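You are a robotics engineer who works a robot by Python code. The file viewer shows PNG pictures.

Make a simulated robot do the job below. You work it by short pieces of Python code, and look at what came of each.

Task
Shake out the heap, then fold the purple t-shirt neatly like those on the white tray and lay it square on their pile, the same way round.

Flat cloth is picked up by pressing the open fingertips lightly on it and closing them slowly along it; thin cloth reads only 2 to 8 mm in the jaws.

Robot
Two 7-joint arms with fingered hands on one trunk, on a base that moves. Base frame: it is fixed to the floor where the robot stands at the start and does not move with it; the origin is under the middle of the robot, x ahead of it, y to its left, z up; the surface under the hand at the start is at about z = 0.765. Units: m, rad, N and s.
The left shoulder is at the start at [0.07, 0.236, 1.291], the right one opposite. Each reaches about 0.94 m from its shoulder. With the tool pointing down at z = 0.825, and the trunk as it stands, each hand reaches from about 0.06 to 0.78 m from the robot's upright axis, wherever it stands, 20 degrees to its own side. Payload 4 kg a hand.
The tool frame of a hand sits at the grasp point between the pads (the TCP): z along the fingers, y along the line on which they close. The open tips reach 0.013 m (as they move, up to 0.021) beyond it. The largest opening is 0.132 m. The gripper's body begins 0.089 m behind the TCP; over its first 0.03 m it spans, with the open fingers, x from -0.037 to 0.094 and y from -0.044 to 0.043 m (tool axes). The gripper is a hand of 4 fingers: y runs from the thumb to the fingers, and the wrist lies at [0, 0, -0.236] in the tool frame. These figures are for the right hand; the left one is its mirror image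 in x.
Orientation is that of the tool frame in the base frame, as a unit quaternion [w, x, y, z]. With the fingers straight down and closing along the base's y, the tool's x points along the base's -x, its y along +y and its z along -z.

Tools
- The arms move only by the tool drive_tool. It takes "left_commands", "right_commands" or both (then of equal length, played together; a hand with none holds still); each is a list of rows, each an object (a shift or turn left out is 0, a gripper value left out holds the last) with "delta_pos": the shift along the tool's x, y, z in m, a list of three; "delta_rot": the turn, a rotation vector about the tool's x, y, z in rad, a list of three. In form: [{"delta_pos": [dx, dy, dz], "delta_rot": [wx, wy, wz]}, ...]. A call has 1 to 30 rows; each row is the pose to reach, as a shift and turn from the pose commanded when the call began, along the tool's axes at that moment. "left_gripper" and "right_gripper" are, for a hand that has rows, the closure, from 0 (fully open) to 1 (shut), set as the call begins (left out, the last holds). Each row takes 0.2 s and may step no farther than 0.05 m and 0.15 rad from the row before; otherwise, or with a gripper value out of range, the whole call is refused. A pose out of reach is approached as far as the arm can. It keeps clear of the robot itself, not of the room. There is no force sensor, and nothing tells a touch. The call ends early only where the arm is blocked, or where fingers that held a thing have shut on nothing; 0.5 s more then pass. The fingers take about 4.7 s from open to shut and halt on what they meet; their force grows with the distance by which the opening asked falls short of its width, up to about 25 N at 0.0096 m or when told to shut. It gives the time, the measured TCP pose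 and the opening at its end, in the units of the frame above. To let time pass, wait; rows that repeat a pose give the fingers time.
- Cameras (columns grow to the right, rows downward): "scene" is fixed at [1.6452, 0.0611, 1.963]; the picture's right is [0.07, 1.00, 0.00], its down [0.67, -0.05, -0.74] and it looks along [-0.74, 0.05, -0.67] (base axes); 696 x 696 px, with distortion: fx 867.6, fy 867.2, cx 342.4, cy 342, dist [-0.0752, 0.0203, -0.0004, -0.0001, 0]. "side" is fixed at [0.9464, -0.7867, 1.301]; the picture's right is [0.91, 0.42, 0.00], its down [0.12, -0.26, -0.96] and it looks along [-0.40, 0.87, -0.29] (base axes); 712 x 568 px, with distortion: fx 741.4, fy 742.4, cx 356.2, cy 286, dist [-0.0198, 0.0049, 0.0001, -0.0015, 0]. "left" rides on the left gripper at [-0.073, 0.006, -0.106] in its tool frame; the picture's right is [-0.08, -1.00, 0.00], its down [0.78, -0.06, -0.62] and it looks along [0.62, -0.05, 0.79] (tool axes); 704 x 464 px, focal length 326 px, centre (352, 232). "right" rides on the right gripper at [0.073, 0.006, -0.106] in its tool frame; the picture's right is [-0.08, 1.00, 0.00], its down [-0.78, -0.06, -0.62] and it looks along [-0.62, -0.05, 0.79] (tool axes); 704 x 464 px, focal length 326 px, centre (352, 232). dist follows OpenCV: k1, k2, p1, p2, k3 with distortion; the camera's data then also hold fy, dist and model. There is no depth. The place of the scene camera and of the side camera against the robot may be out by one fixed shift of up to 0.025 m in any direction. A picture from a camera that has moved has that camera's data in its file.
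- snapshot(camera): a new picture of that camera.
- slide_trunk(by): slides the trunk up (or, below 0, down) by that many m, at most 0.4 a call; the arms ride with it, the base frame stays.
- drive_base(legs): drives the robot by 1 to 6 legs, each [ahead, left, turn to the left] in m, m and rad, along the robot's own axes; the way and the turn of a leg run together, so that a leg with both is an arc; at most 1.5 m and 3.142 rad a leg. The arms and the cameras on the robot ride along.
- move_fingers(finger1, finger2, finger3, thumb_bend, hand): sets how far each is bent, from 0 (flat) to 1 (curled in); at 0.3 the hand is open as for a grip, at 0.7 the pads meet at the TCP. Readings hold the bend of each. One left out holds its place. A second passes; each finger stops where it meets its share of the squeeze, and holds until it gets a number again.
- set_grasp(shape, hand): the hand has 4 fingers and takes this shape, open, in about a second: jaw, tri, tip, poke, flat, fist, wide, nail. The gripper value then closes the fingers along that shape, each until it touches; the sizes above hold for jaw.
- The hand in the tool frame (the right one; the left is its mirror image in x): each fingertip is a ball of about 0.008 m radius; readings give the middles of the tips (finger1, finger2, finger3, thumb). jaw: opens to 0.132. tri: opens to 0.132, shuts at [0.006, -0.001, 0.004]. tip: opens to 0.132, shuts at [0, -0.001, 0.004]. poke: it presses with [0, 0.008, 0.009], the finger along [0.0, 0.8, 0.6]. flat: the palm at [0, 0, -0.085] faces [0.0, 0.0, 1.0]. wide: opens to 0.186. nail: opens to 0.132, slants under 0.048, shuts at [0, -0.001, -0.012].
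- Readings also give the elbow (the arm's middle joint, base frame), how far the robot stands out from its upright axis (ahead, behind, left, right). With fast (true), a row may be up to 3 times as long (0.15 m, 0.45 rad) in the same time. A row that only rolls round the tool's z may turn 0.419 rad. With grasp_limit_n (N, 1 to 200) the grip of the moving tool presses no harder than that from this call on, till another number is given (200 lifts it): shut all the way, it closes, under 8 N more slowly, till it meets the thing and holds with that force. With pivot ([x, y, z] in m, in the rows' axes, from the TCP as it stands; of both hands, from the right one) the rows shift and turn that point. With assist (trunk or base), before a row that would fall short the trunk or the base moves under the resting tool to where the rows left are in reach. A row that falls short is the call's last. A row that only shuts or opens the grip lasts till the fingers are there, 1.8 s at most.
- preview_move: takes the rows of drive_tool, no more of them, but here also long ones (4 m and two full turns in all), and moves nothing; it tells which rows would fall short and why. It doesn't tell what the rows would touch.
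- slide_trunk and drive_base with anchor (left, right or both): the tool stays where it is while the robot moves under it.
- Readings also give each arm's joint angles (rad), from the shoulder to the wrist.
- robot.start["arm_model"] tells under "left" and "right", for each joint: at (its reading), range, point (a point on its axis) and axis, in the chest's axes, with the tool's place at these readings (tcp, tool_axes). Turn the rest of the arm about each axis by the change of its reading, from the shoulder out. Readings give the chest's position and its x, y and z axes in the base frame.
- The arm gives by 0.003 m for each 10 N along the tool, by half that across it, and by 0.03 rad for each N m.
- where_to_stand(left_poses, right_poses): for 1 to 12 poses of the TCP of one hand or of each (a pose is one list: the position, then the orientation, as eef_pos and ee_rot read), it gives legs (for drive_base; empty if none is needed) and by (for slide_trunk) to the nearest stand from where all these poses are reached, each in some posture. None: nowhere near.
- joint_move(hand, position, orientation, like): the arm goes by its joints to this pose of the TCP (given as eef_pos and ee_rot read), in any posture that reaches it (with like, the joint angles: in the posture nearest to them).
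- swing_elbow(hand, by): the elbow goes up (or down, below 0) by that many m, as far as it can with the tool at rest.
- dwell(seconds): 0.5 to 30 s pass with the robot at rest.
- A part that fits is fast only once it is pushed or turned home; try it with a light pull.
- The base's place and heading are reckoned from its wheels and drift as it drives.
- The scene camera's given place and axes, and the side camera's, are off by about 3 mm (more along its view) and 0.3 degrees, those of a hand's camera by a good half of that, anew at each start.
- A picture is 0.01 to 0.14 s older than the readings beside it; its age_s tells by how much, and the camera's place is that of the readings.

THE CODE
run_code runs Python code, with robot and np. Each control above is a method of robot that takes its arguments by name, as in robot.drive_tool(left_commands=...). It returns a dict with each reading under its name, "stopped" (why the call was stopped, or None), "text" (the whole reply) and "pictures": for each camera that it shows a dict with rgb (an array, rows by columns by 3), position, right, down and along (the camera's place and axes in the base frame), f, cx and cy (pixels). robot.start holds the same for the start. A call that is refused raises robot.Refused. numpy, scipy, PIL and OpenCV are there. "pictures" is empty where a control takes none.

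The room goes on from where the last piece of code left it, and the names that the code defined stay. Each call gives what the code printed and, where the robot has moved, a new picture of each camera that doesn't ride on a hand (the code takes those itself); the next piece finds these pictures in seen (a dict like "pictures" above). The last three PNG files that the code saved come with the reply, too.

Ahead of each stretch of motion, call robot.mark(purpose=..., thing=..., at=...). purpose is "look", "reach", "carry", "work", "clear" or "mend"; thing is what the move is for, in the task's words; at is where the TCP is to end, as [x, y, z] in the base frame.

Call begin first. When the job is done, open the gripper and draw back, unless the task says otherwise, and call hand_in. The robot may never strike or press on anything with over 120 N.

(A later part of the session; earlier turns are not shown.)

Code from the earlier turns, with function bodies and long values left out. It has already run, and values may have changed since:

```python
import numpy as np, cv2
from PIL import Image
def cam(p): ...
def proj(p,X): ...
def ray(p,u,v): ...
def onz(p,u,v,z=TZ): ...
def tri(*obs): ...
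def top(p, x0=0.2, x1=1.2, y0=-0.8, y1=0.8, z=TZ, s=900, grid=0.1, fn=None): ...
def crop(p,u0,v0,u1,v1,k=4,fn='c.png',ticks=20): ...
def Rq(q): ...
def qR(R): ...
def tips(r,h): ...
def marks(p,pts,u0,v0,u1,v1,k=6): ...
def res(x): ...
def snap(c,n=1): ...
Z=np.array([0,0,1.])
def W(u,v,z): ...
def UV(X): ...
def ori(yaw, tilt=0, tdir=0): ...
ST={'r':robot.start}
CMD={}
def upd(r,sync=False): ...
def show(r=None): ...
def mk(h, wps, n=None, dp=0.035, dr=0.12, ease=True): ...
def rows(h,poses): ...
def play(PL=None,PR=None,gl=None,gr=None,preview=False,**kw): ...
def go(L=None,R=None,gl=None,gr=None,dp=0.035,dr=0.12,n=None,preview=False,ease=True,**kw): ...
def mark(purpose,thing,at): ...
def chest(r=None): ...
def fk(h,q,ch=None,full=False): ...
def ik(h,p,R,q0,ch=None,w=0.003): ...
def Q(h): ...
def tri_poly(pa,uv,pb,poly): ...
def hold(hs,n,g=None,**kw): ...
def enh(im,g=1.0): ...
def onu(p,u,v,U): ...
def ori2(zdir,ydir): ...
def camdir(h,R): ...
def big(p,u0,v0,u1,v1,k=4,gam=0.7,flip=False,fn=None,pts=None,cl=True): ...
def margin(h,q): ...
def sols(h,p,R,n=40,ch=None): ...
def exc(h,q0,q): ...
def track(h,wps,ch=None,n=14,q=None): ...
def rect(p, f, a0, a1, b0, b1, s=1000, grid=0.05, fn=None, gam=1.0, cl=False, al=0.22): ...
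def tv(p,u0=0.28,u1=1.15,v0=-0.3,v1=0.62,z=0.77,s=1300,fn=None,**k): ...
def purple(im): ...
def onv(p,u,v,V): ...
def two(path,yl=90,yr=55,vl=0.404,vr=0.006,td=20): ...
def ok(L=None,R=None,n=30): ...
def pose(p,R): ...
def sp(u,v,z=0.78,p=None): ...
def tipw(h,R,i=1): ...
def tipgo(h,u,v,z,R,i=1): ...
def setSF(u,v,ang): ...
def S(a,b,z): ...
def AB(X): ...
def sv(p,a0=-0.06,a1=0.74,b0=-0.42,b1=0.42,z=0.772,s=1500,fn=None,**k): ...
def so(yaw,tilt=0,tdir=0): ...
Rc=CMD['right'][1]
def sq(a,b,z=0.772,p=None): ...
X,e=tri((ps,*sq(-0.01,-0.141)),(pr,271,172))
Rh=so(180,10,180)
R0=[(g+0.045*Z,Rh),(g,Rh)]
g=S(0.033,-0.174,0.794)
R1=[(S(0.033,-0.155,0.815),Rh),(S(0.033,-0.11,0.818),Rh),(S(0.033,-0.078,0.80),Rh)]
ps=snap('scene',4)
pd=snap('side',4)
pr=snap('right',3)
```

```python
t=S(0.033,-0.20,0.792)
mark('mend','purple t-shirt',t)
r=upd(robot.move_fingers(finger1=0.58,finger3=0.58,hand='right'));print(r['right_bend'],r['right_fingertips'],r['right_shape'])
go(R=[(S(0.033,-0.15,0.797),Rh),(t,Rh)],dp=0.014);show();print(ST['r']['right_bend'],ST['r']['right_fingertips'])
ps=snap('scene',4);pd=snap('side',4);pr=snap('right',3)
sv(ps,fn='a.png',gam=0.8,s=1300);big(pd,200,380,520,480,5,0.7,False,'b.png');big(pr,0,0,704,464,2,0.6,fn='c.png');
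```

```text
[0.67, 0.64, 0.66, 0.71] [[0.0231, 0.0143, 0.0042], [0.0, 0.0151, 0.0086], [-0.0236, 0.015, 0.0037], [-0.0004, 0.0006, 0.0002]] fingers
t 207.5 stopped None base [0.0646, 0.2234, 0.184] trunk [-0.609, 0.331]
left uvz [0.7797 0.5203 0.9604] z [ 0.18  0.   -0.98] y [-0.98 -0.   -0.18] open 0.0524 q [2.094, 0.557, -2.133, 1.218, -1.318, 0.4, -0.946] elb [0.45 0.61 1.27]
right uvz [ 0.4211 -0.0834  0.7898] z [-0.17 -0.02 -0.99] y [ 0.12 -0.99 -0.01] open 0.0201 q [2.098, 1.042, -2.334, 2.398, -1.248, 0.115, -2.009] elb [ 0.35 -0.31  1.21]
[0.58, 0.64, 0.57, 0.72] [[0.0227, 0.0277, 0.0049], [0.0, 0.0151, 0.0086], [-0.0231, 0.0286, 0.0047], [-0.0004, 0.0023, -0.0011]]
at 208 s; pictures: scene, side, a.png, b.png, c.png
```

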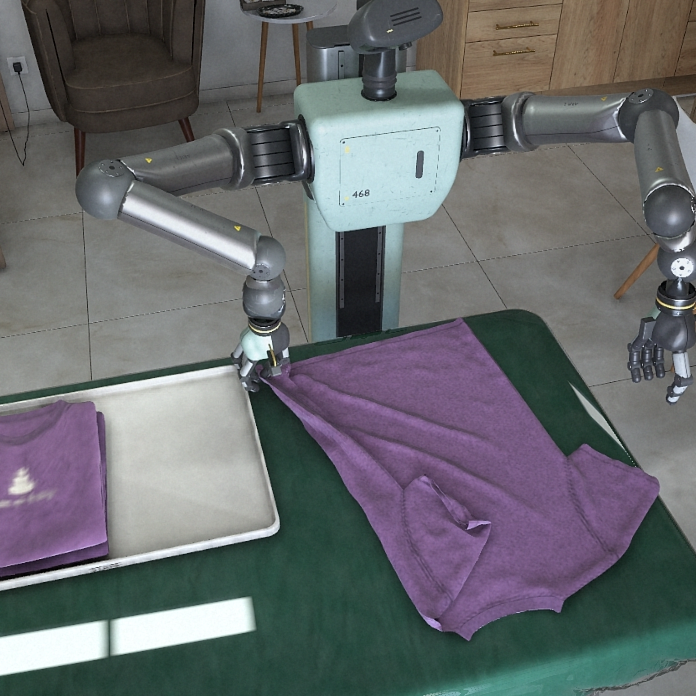

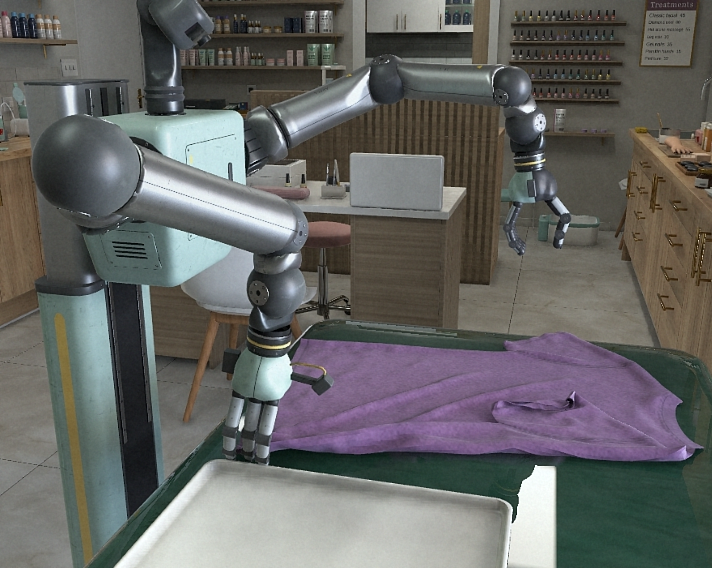

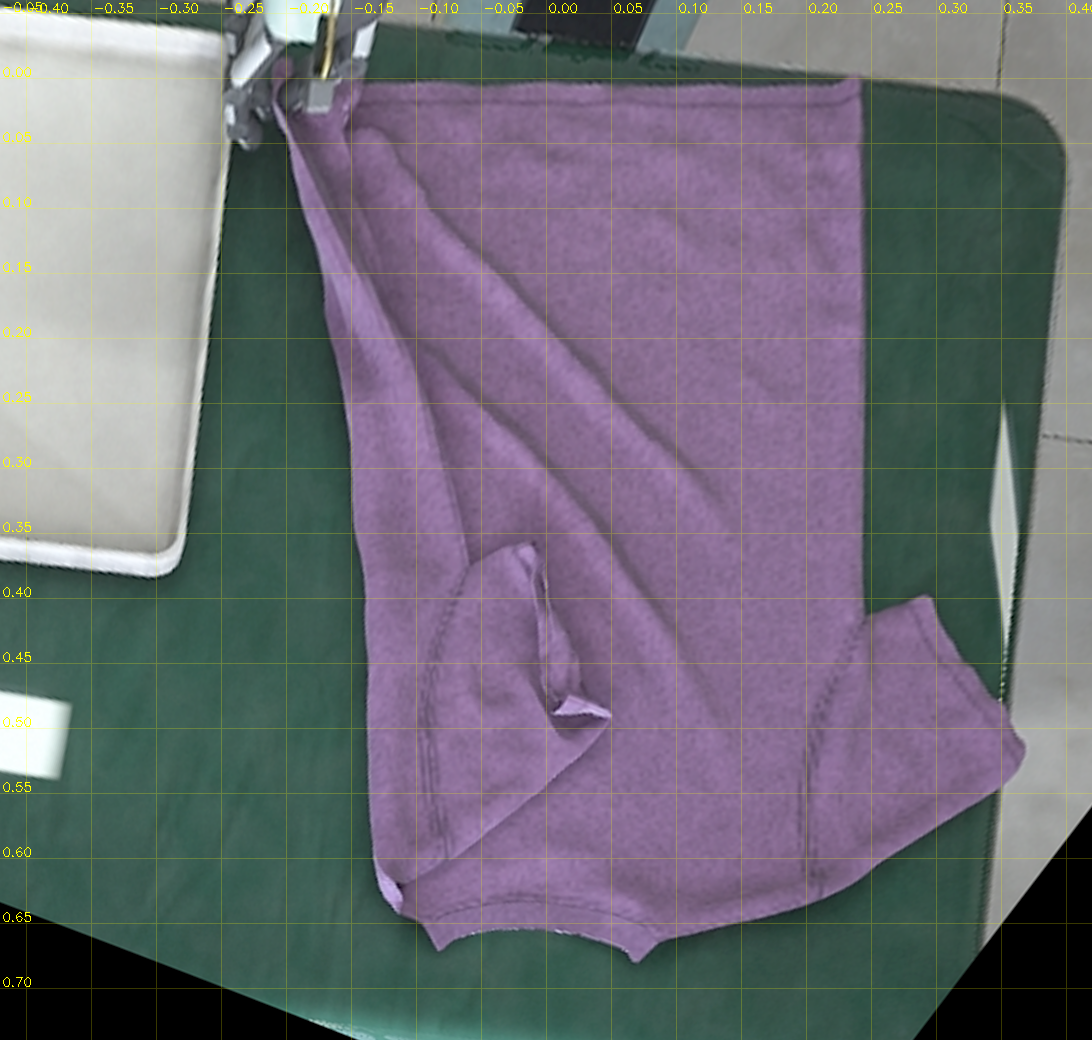

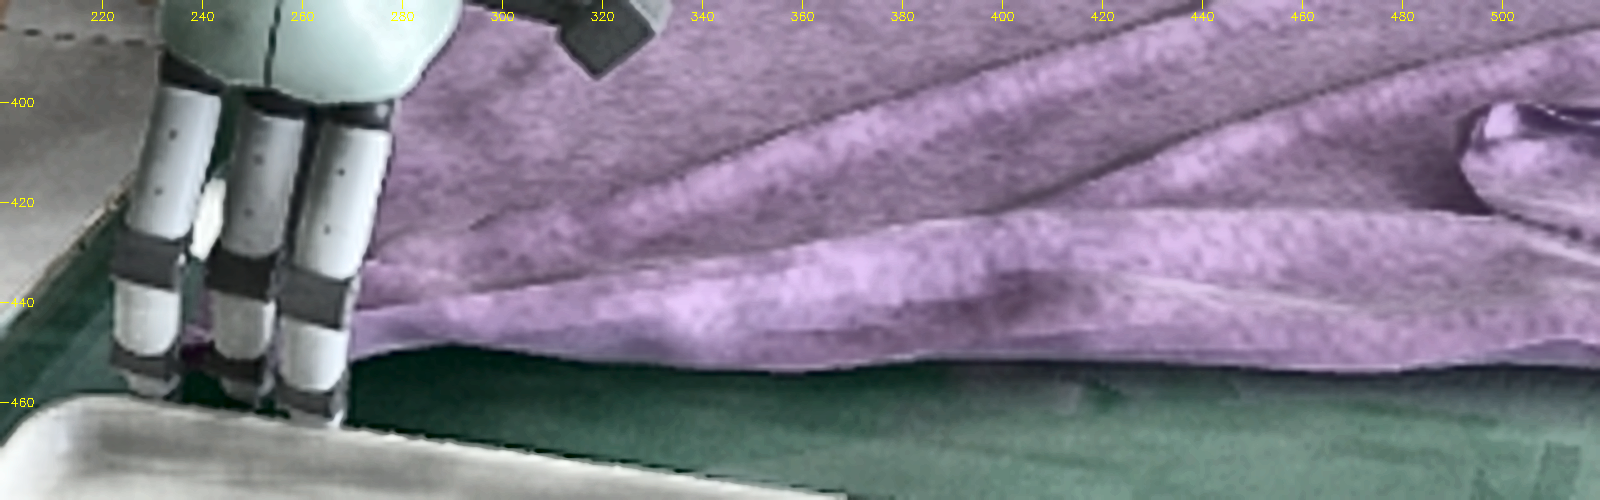

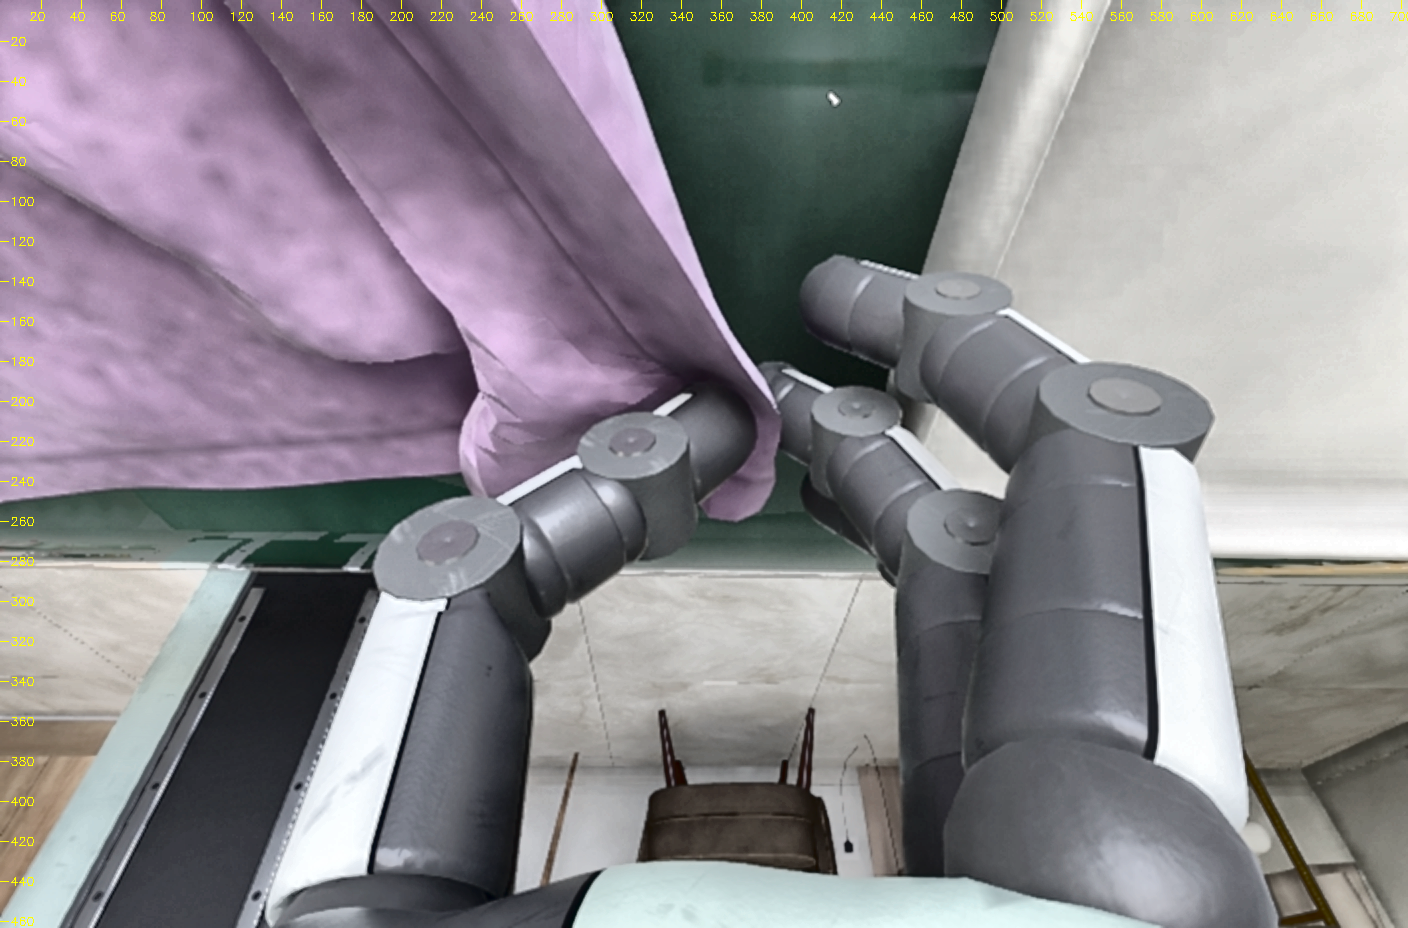

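```python
def sd(yaw,ta,tb):
    # fingers lean by ta (deg) toward +a and tb toward +b
    x,y=np.tan(np.radians(ta)),np.tan(np.radians(tb));return so(yaw,np.degrees(np.arctan(np.hypot(x,y))),np.degrees(np.arctan2(y,x)))
R1=[(S(0.035,-0.186,0.826),sd(180,-10,0)),(S(0.038,-0.142,0.85),sd(180,-10,-8)),(S(0.04,-0.103,0.833),sd(180,-10,-18)),(S(0.04,-0.086,0.806),sd(180,-10,-24))]
if ok(None,R1):
    mark('work','purple t-shirt',R1[-1][0]);go(R=R1,dp=0.012,dr=0.06);show();print(ST['r']['right_fingertips'])
ps=snap('scene',4);pd=snap('side',4);pr=snap('right',3)
sv(ps,fn='a.png',gam=0.8,s=1300);big(pd,200,380,520,480,5,0.7,False,'b.png');big(pr,0,0,704,464,2,0.6,fn='c.png');
```

```text
t 212.2 stopped None base [0.0646, 0.2233, 0.184] trunk [-0.609, 0.331]
left uvz [0.7798 0.5209 0.9604] z [ 0.18  0.   -0.98] y [-0.98 -0.   -0.18] open 0.0524 q [2.096, 0.557, -2.133, 1.218, -1.319, 0.4, -0.946] elb [0.45 0.61 1.27]
right uvz [0.4141 0.0302 0.8042] z [-0.11 -0.42 -0.9 ] y [ 0.14 -0.9   0.4 ] open 0.0207 q [2.025, 0.173, -2.168, 2.337, -1.253, 0.288, -1.276] elb [ 0.49 -0.06  1.27]
[[0.0229, 0.0301, 0.0048], [0.0007, 0.0155, 0.0091], [-0.0231, 0.0286, 0.0047], [-0.0008, 0.0023, -0.0012]]
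at 212 s; pictures: scene, side, a.png, b.png, c.png
```

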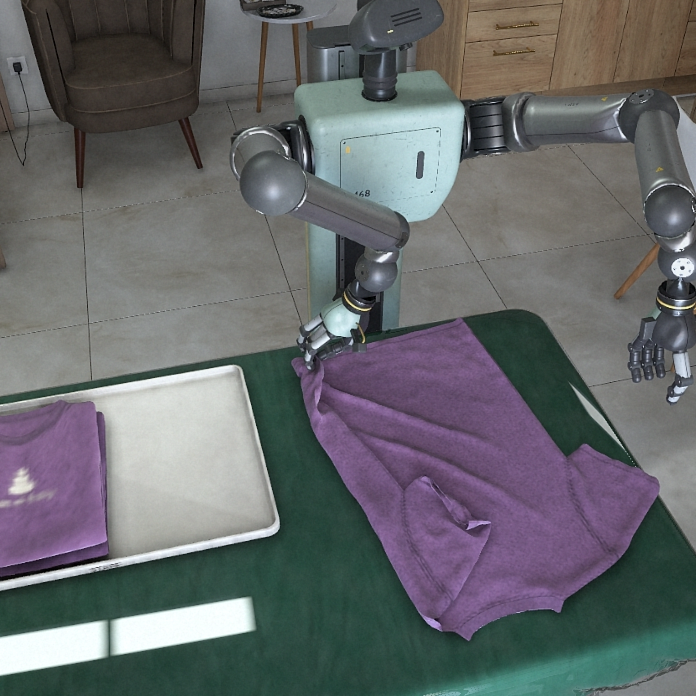

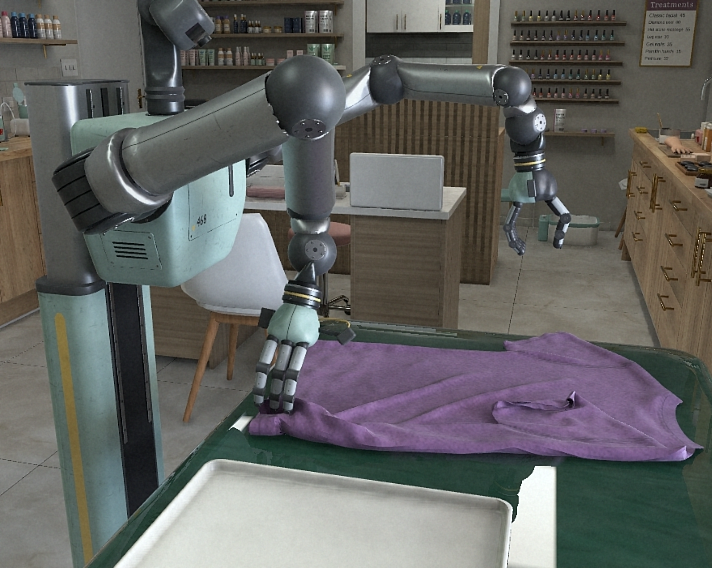

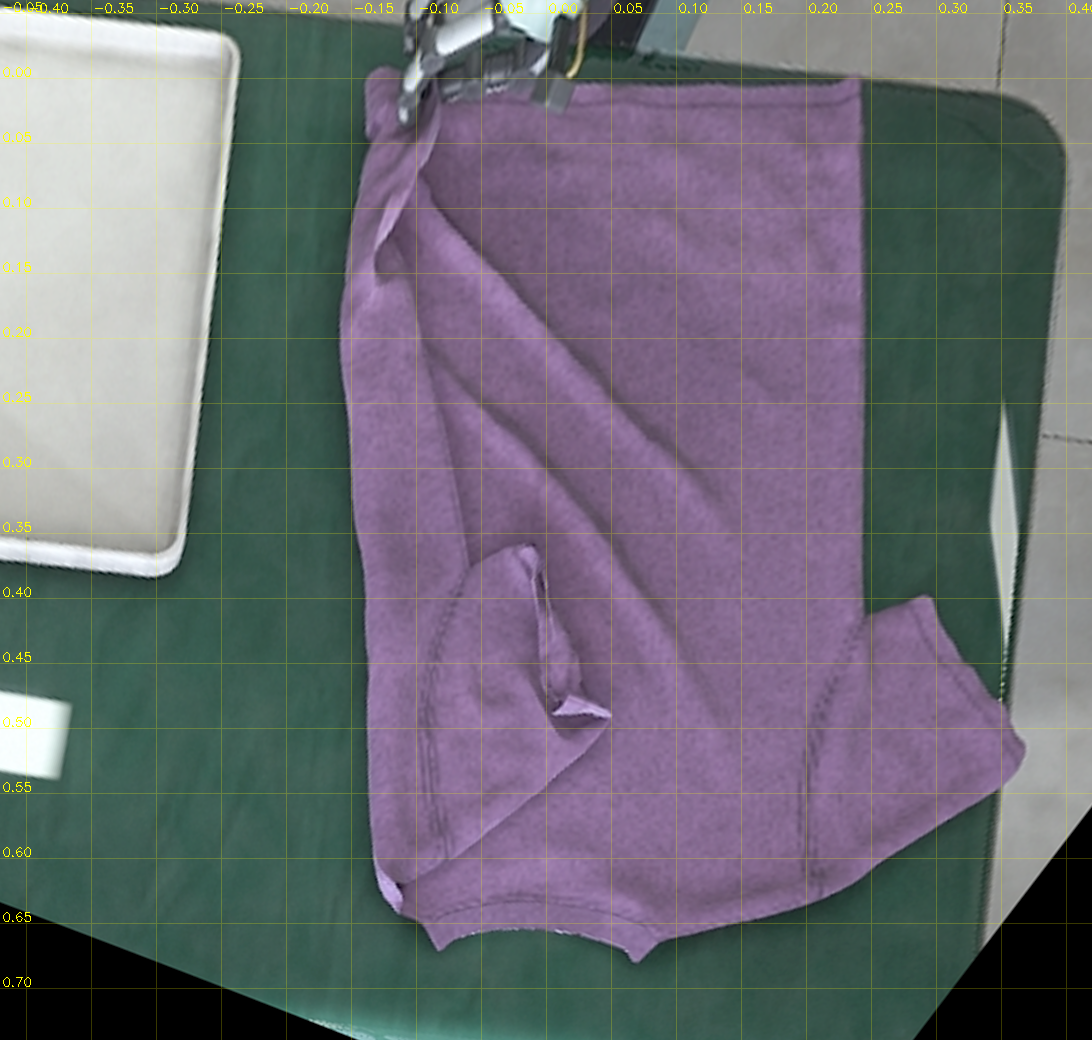

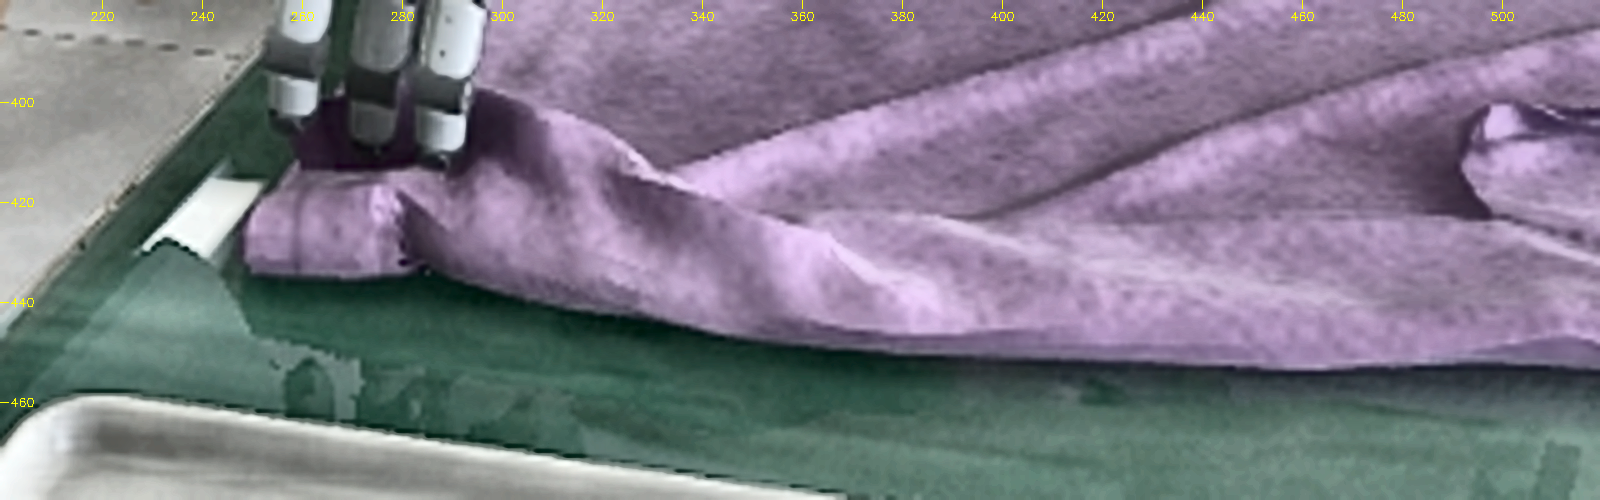

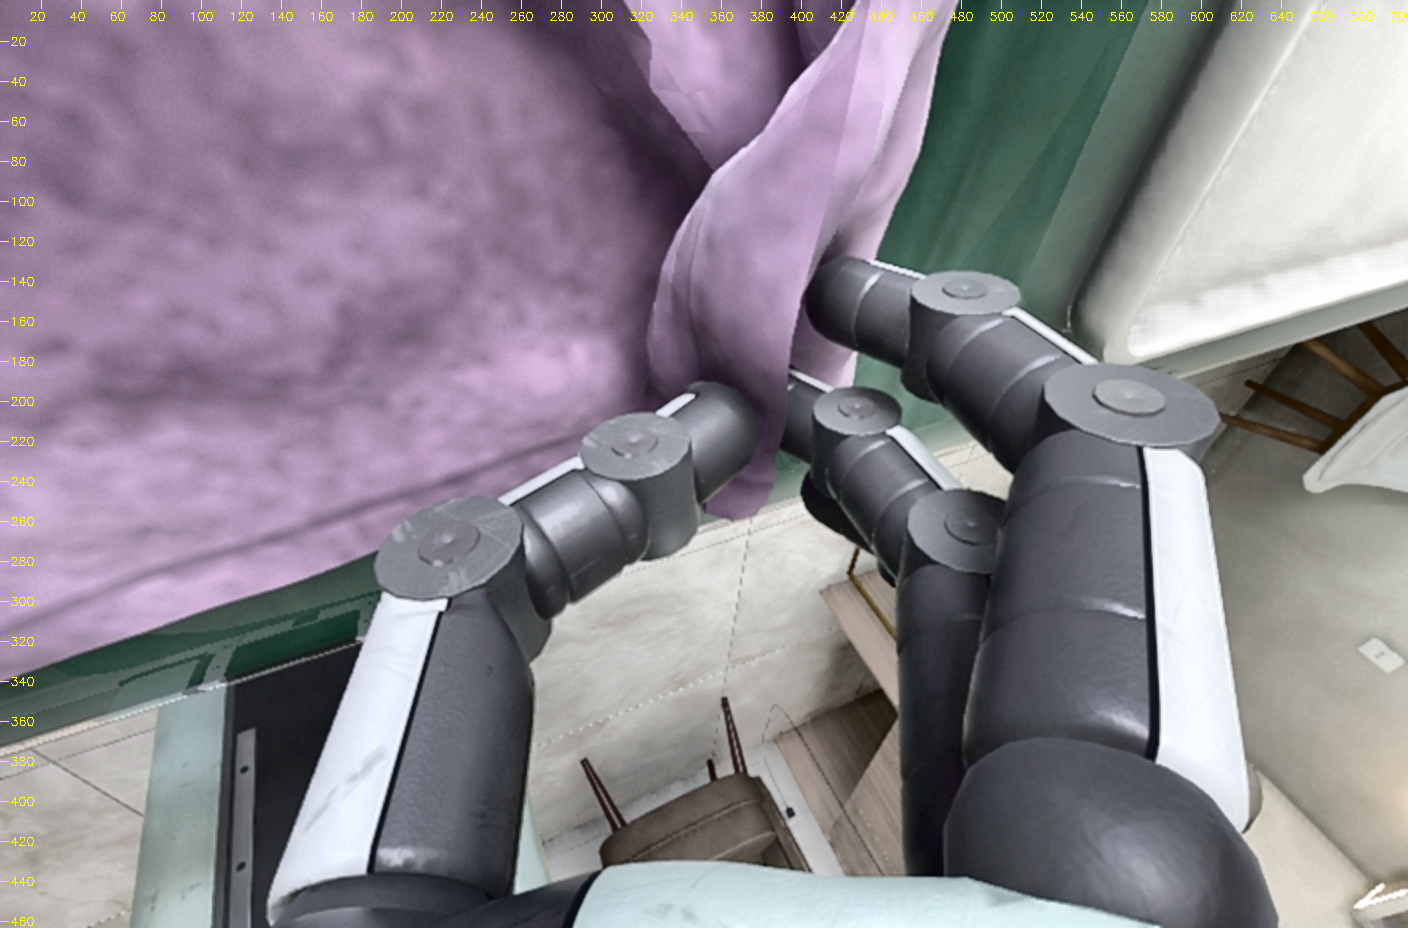

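```python
import time
show()
```

```text
t 212.2 stopped None base [0.0646, 0.2233, 0.184] trunk [-0.609, 0.331]
left uvz [0.7798 0.5209 0.9604] z [ 0.18  0.   -0.98] y [-0.98 -0.   -0.18] open 0.0524 q [2.096, 0.557, -2.133, 1.218, -1.319, 0.4, -0.946] elb [0.45 0.61 1.27]
right uvz [0.4141 0.0302 0.8042] z [-0.11 -0.42 -0.9 ] y [ 0.14 -0.9   0.4 ] open 0.0207 q [2.025, 0.173, -2.168, 2.337, -1.253, 0.288, -1.276] elb [ 0.49 -0.06  1.27]
at 212 s; pictures: none, as the robot has not moved
```

```python
ps=snap('scene',4);pd=snap('side',4);pr=snap('right',2);pl=snap('left',2)
sv(ps,fn='a.png',gam=0.7)
Image.fromarray(cv2.resize(pd['rgb'],None,fx=1.6,fy=1.6)).save('b.png')
Image.fromarray(np.vstack([pr['rgb'],pl['rgb']])).save('c.png')
print(ST['r']['text'])
print([AB(t) for t in tips(ST['r'],'right')])
```

```text
t: 212.2
left_eef_pos: [0.6775, 0.6484, 0.9604]
left_ee_rot: [-0.068, 0.764, -0.64, 0.056]
left_opening: 0.0524
left_shape: jaw
left_bend: [0.54, 0.54, 0.54, 0.54]
left_fingertips: [[-0.0229, 0.0339, 0.0048], [-0.0002, 0.0337, 0.0045], [0.0227, 0.0349, 0.0047], [0.0001, -0.0357, 0.0036]]
left_joint angles: [2.096, 0.557, -2.133, 1.218, -1.319, 0.4, -0.946]
left_elbow: [0.333, 0.6749, 1.2701]
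right_eef_pos: [0.4026, 0.1017, 0.8042]
right_ee_rot: [0.216, 0.965, 0.142, -0.049]
right_opening: 0.0207
right_shape: fingers
right_bend: [0.57, 0.64, 0.57, 0.73]
right_fingertips: [[0.0229, 0.0301, 0.0048], [0.0007, 0.0155, 0.0091], [-0.0231, 0.0286, 0.0047], [-0.0008, 0.0023, -0.0012]]
right_joint angles: [2.025, 0.173, -2.168, 2.337, -1.253, 0.288, -1.276]
right_elbow: [0.4959, 0.028, 1.2662]
right joints allow a turn about the tool's z of: [4.189, -1.745]
trunk travel left (down, up): [-0.609, 0.331]
robot x, y, heading: [0.0646, 0.2233, 0.184]
stands out: [0.74, 0.29, 0.48, 0.35]
chest position: [0.0684, 0.2244, 1.1295]
chest axes: [[0.9836, 0.1803, -0.0038], [-0.1803, 0.9836, -0.0005], [0.0037, 0.0012, 1.0]]
[array([ 0.0626, -0.1166,  0.8084]), array([ 0.0396, -0.1041,  0.8021]), array([ 0.0172, -0.1135,  0.8151]), array([ 0.0394, -0.0879,  0.8063])]
at 212 s; pictures: a.png, b.png, c.png
```

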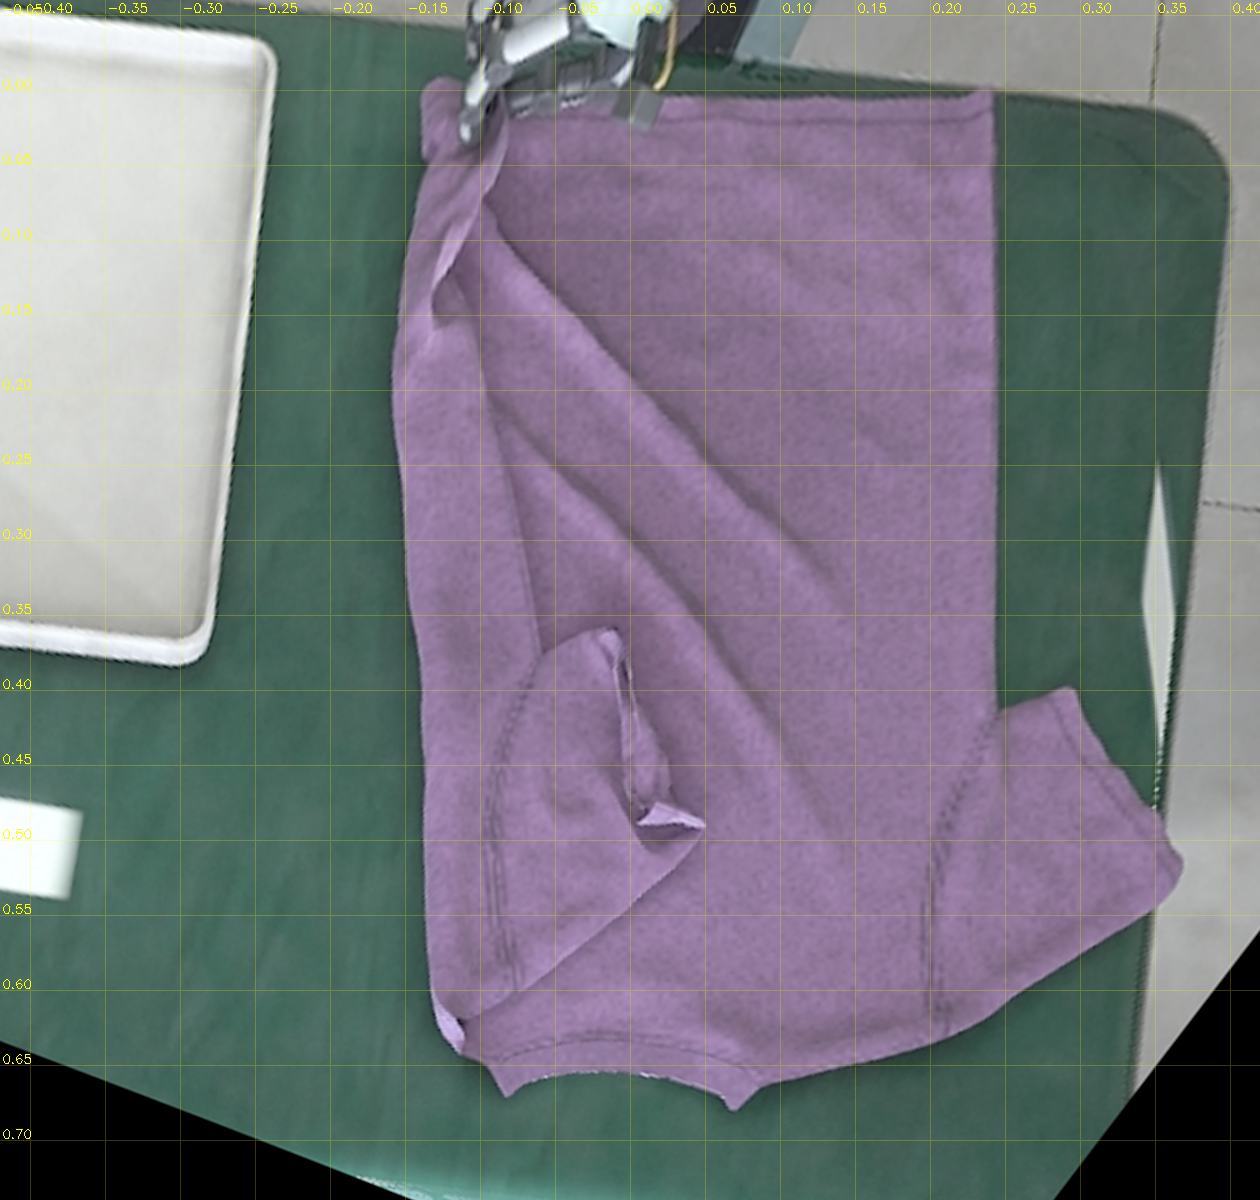

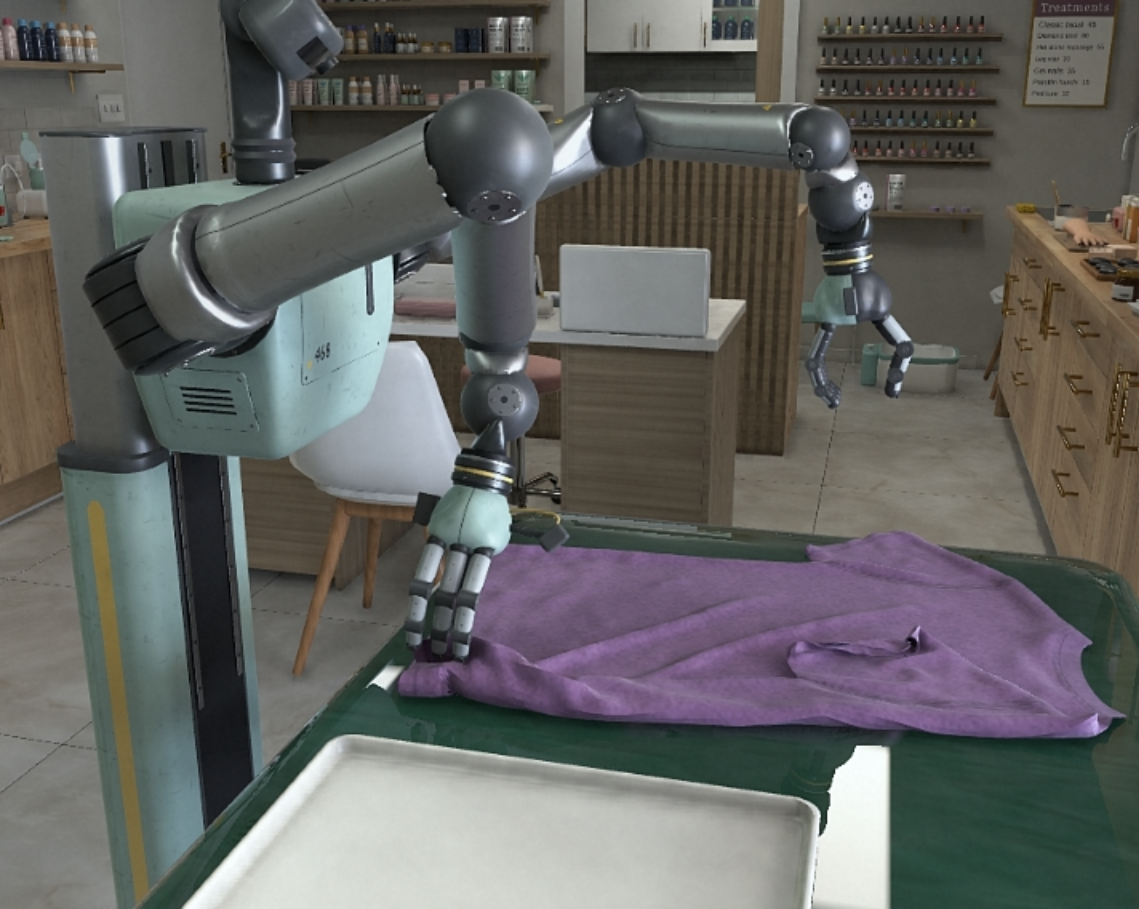

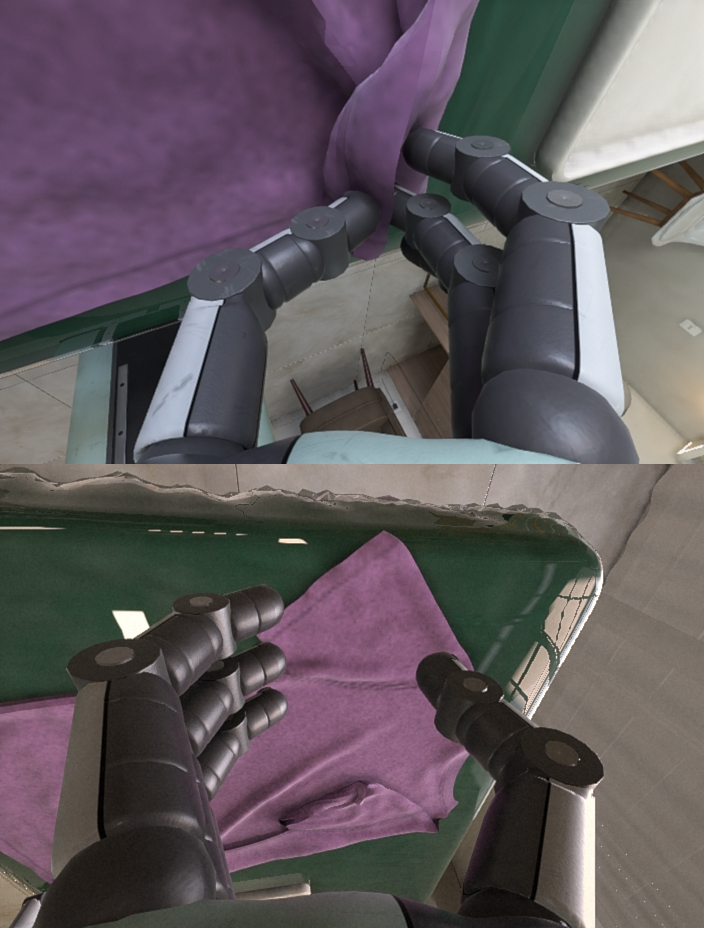

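```python
pr=snap('right',4)
big(pr,250,0,530,290,4,0.7,fn='a.png')
big(pd,230,360,470,480,5,0.7,fn='b.png')
c=sq(0.1,-0.11,0.785);print(c)
u,v=[int(x) for x in np.ravel(c)]
big(ps,u-50,v-70,u+60,v+70,8,0.7,fn='c.png');
```

```text
(np.float64(320.9033511767847), np.float64(386.5842304016492))
at 212 s; pictures: a.png, b.png, c.png
```

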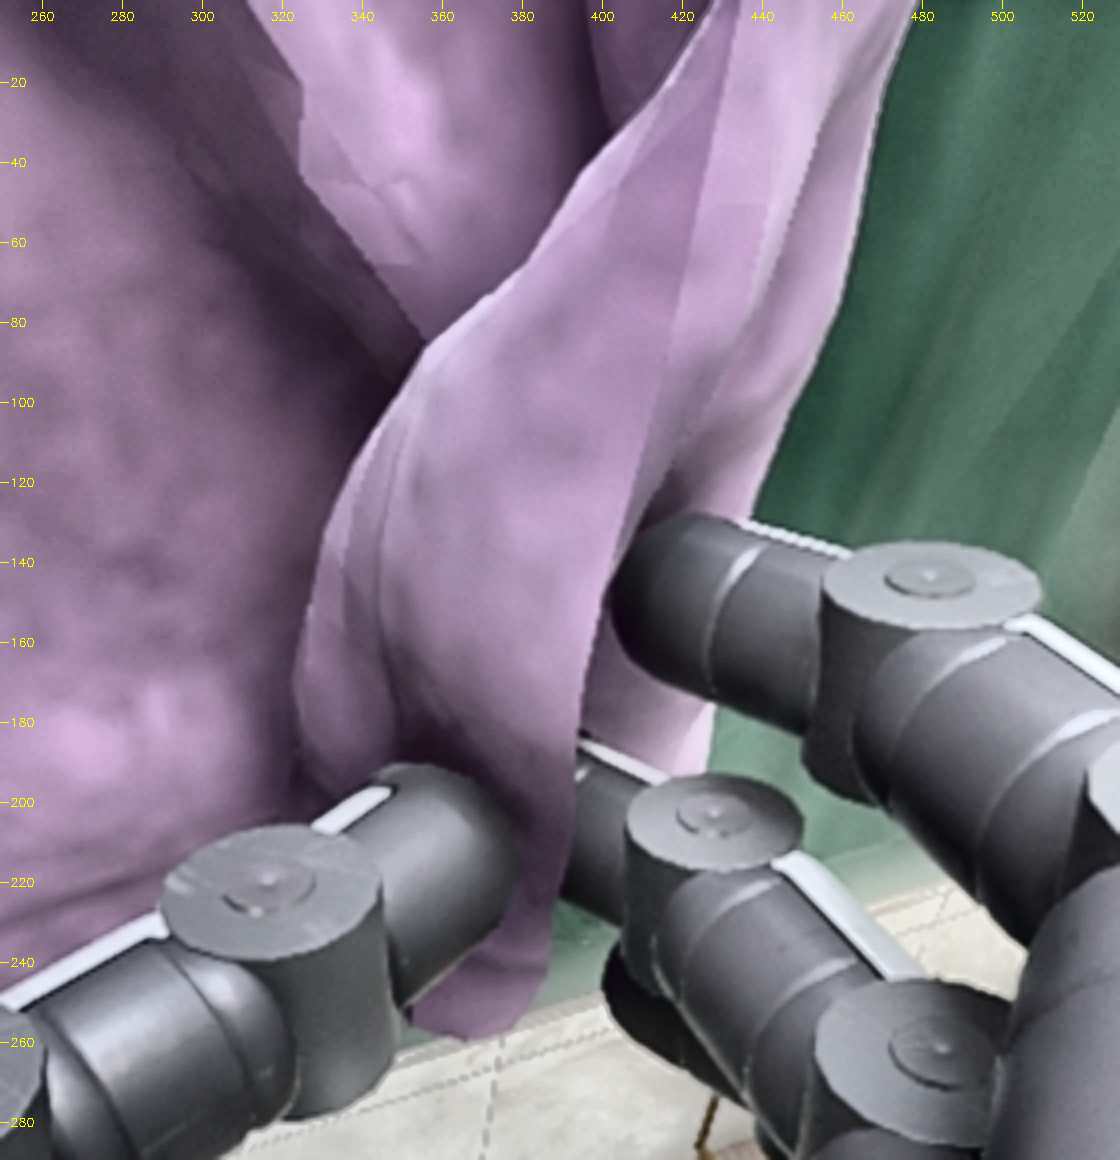

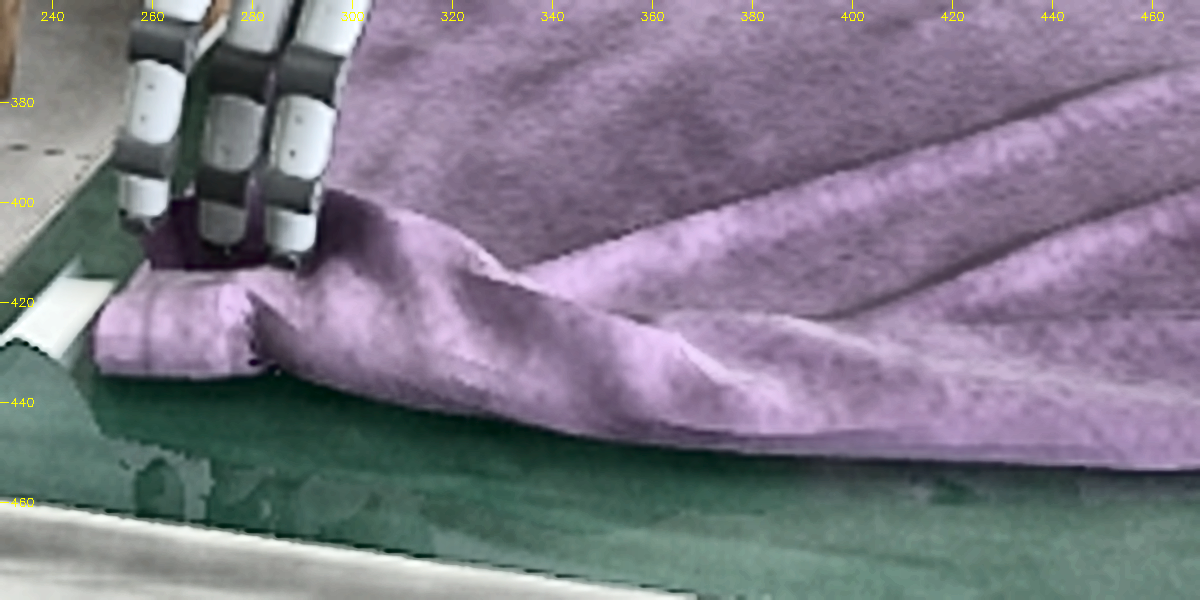

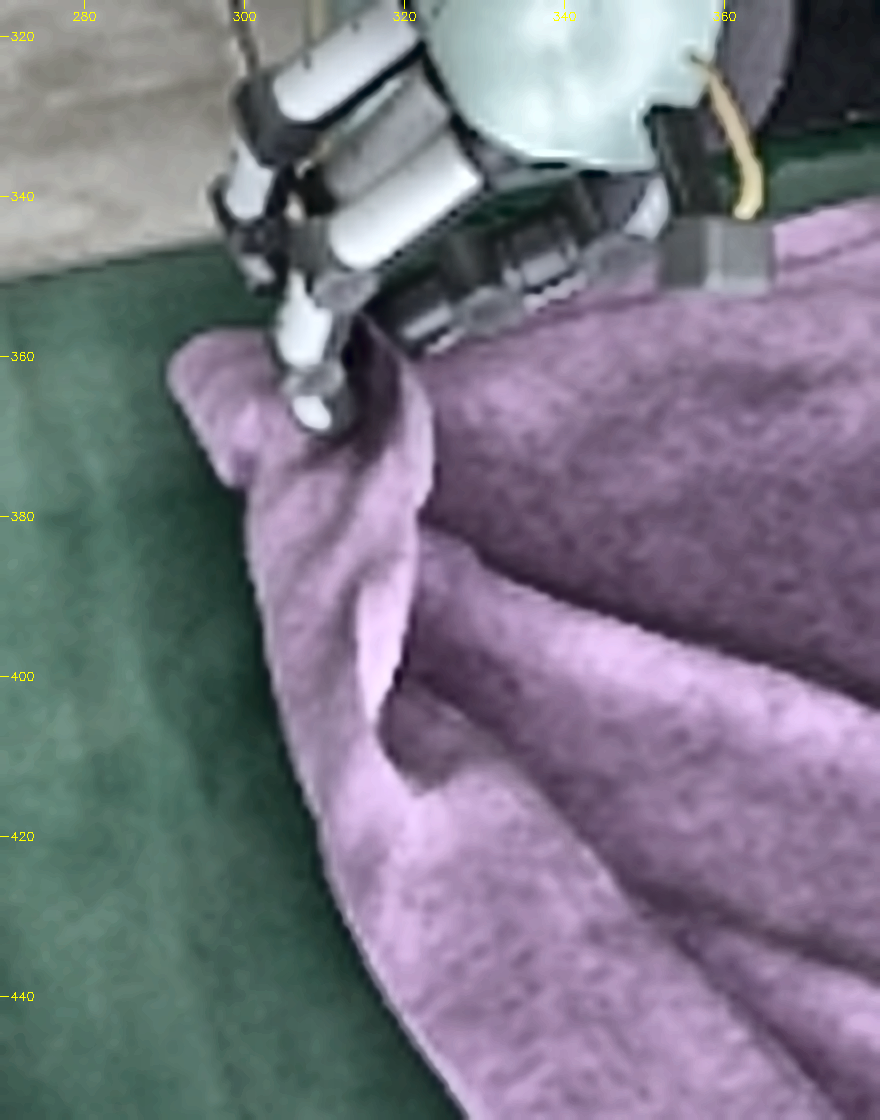

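```python
for ta,tb in [(-10,-24),(-10,-35),(-10,-45),(0,-35),(0,-45),(-20,-35),(-20,-45)]:
    print(ta,tb,ok(R=[(S(0.034,-0.058,0.793),sd(180,ta,tb)),(S(0.034,-0.02,0.793),sd(180,ta,tb)),(S(0.034,-0.02,0.86),sd(180,ta,tb))]))
```

```text
-10 -24 True
-10 -35 True
-10 -45 True
0 -35 True
0 -45 True
-20 -35 True
-20 -45 True
at 212 s; pictures: scene, side
```

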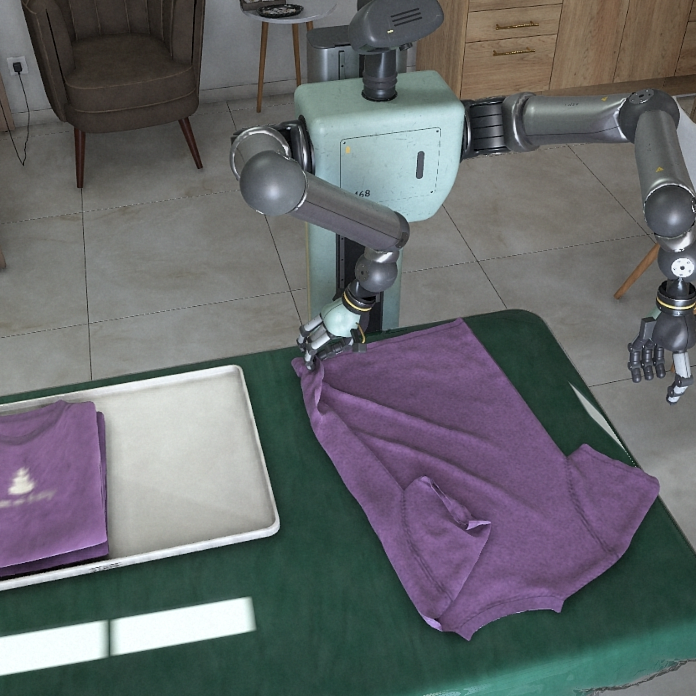

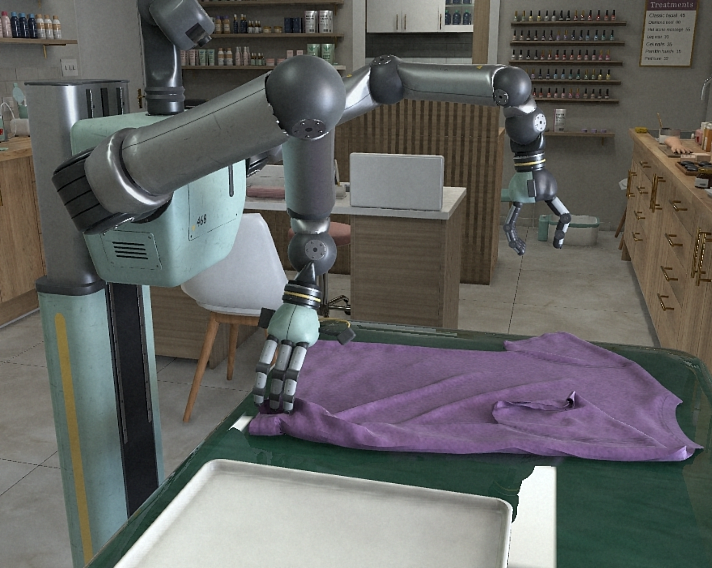

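```python
p=S(0.035,-0.06,0.794)
mark('work','purple t-shirt',p)
r=go(R=[(p,sd(180,-10,-45))],dp=0.01,dr=0.07)
show()
ps=snap('scene',4);pd=snap('side',4);pr=snap('right',2)
sv(ps,-0.06,0.4,-0.25,0.25,s=2200,fn='a.png',gam=0.7)
big(pd,230,360,470,480,5,0.7,fn='b.png')
Image.fromarray(pr['rgb']).save('c.png')
print([AB(t) for t in tips(ST['r'],'right')])
```

```text
t 214.4 stopped None base [0.0646, 0.2233, 0.184] trunk [-0.609, 0.331]
left uvz [0.7798 0.5211 0.9603] z [ 0.18  0.   -0.98] y [-0.98 -0.   -0.18] open 0.0524 q [2.096, 0.555, -2.133, 1.218, -1.319, 0.4, -0.946] elb [0.45 0.61 1.27]
right uvz [0.4059 0.0555 0.7924] z [-0.04 -0.71 -0.7 ] y [ 0.13 -0.7   0.7 ] open 0.0204 q [1.953, -0.295, -2.236, 2.105, -1.358, 0.48, -1.147] elb [0.48 0.1  1.23]
[array([ 0.0584, -0.0862,  0.8074]), array([ 0.0351, -0.0777,  0.7968]), array([ 0.0127, -0.0826,  0.8121]), array([ 0.0343, -0.061 ,  0.795 ])]
at 215 s; pictures: scene, side, a.png, b.png, c.png
```

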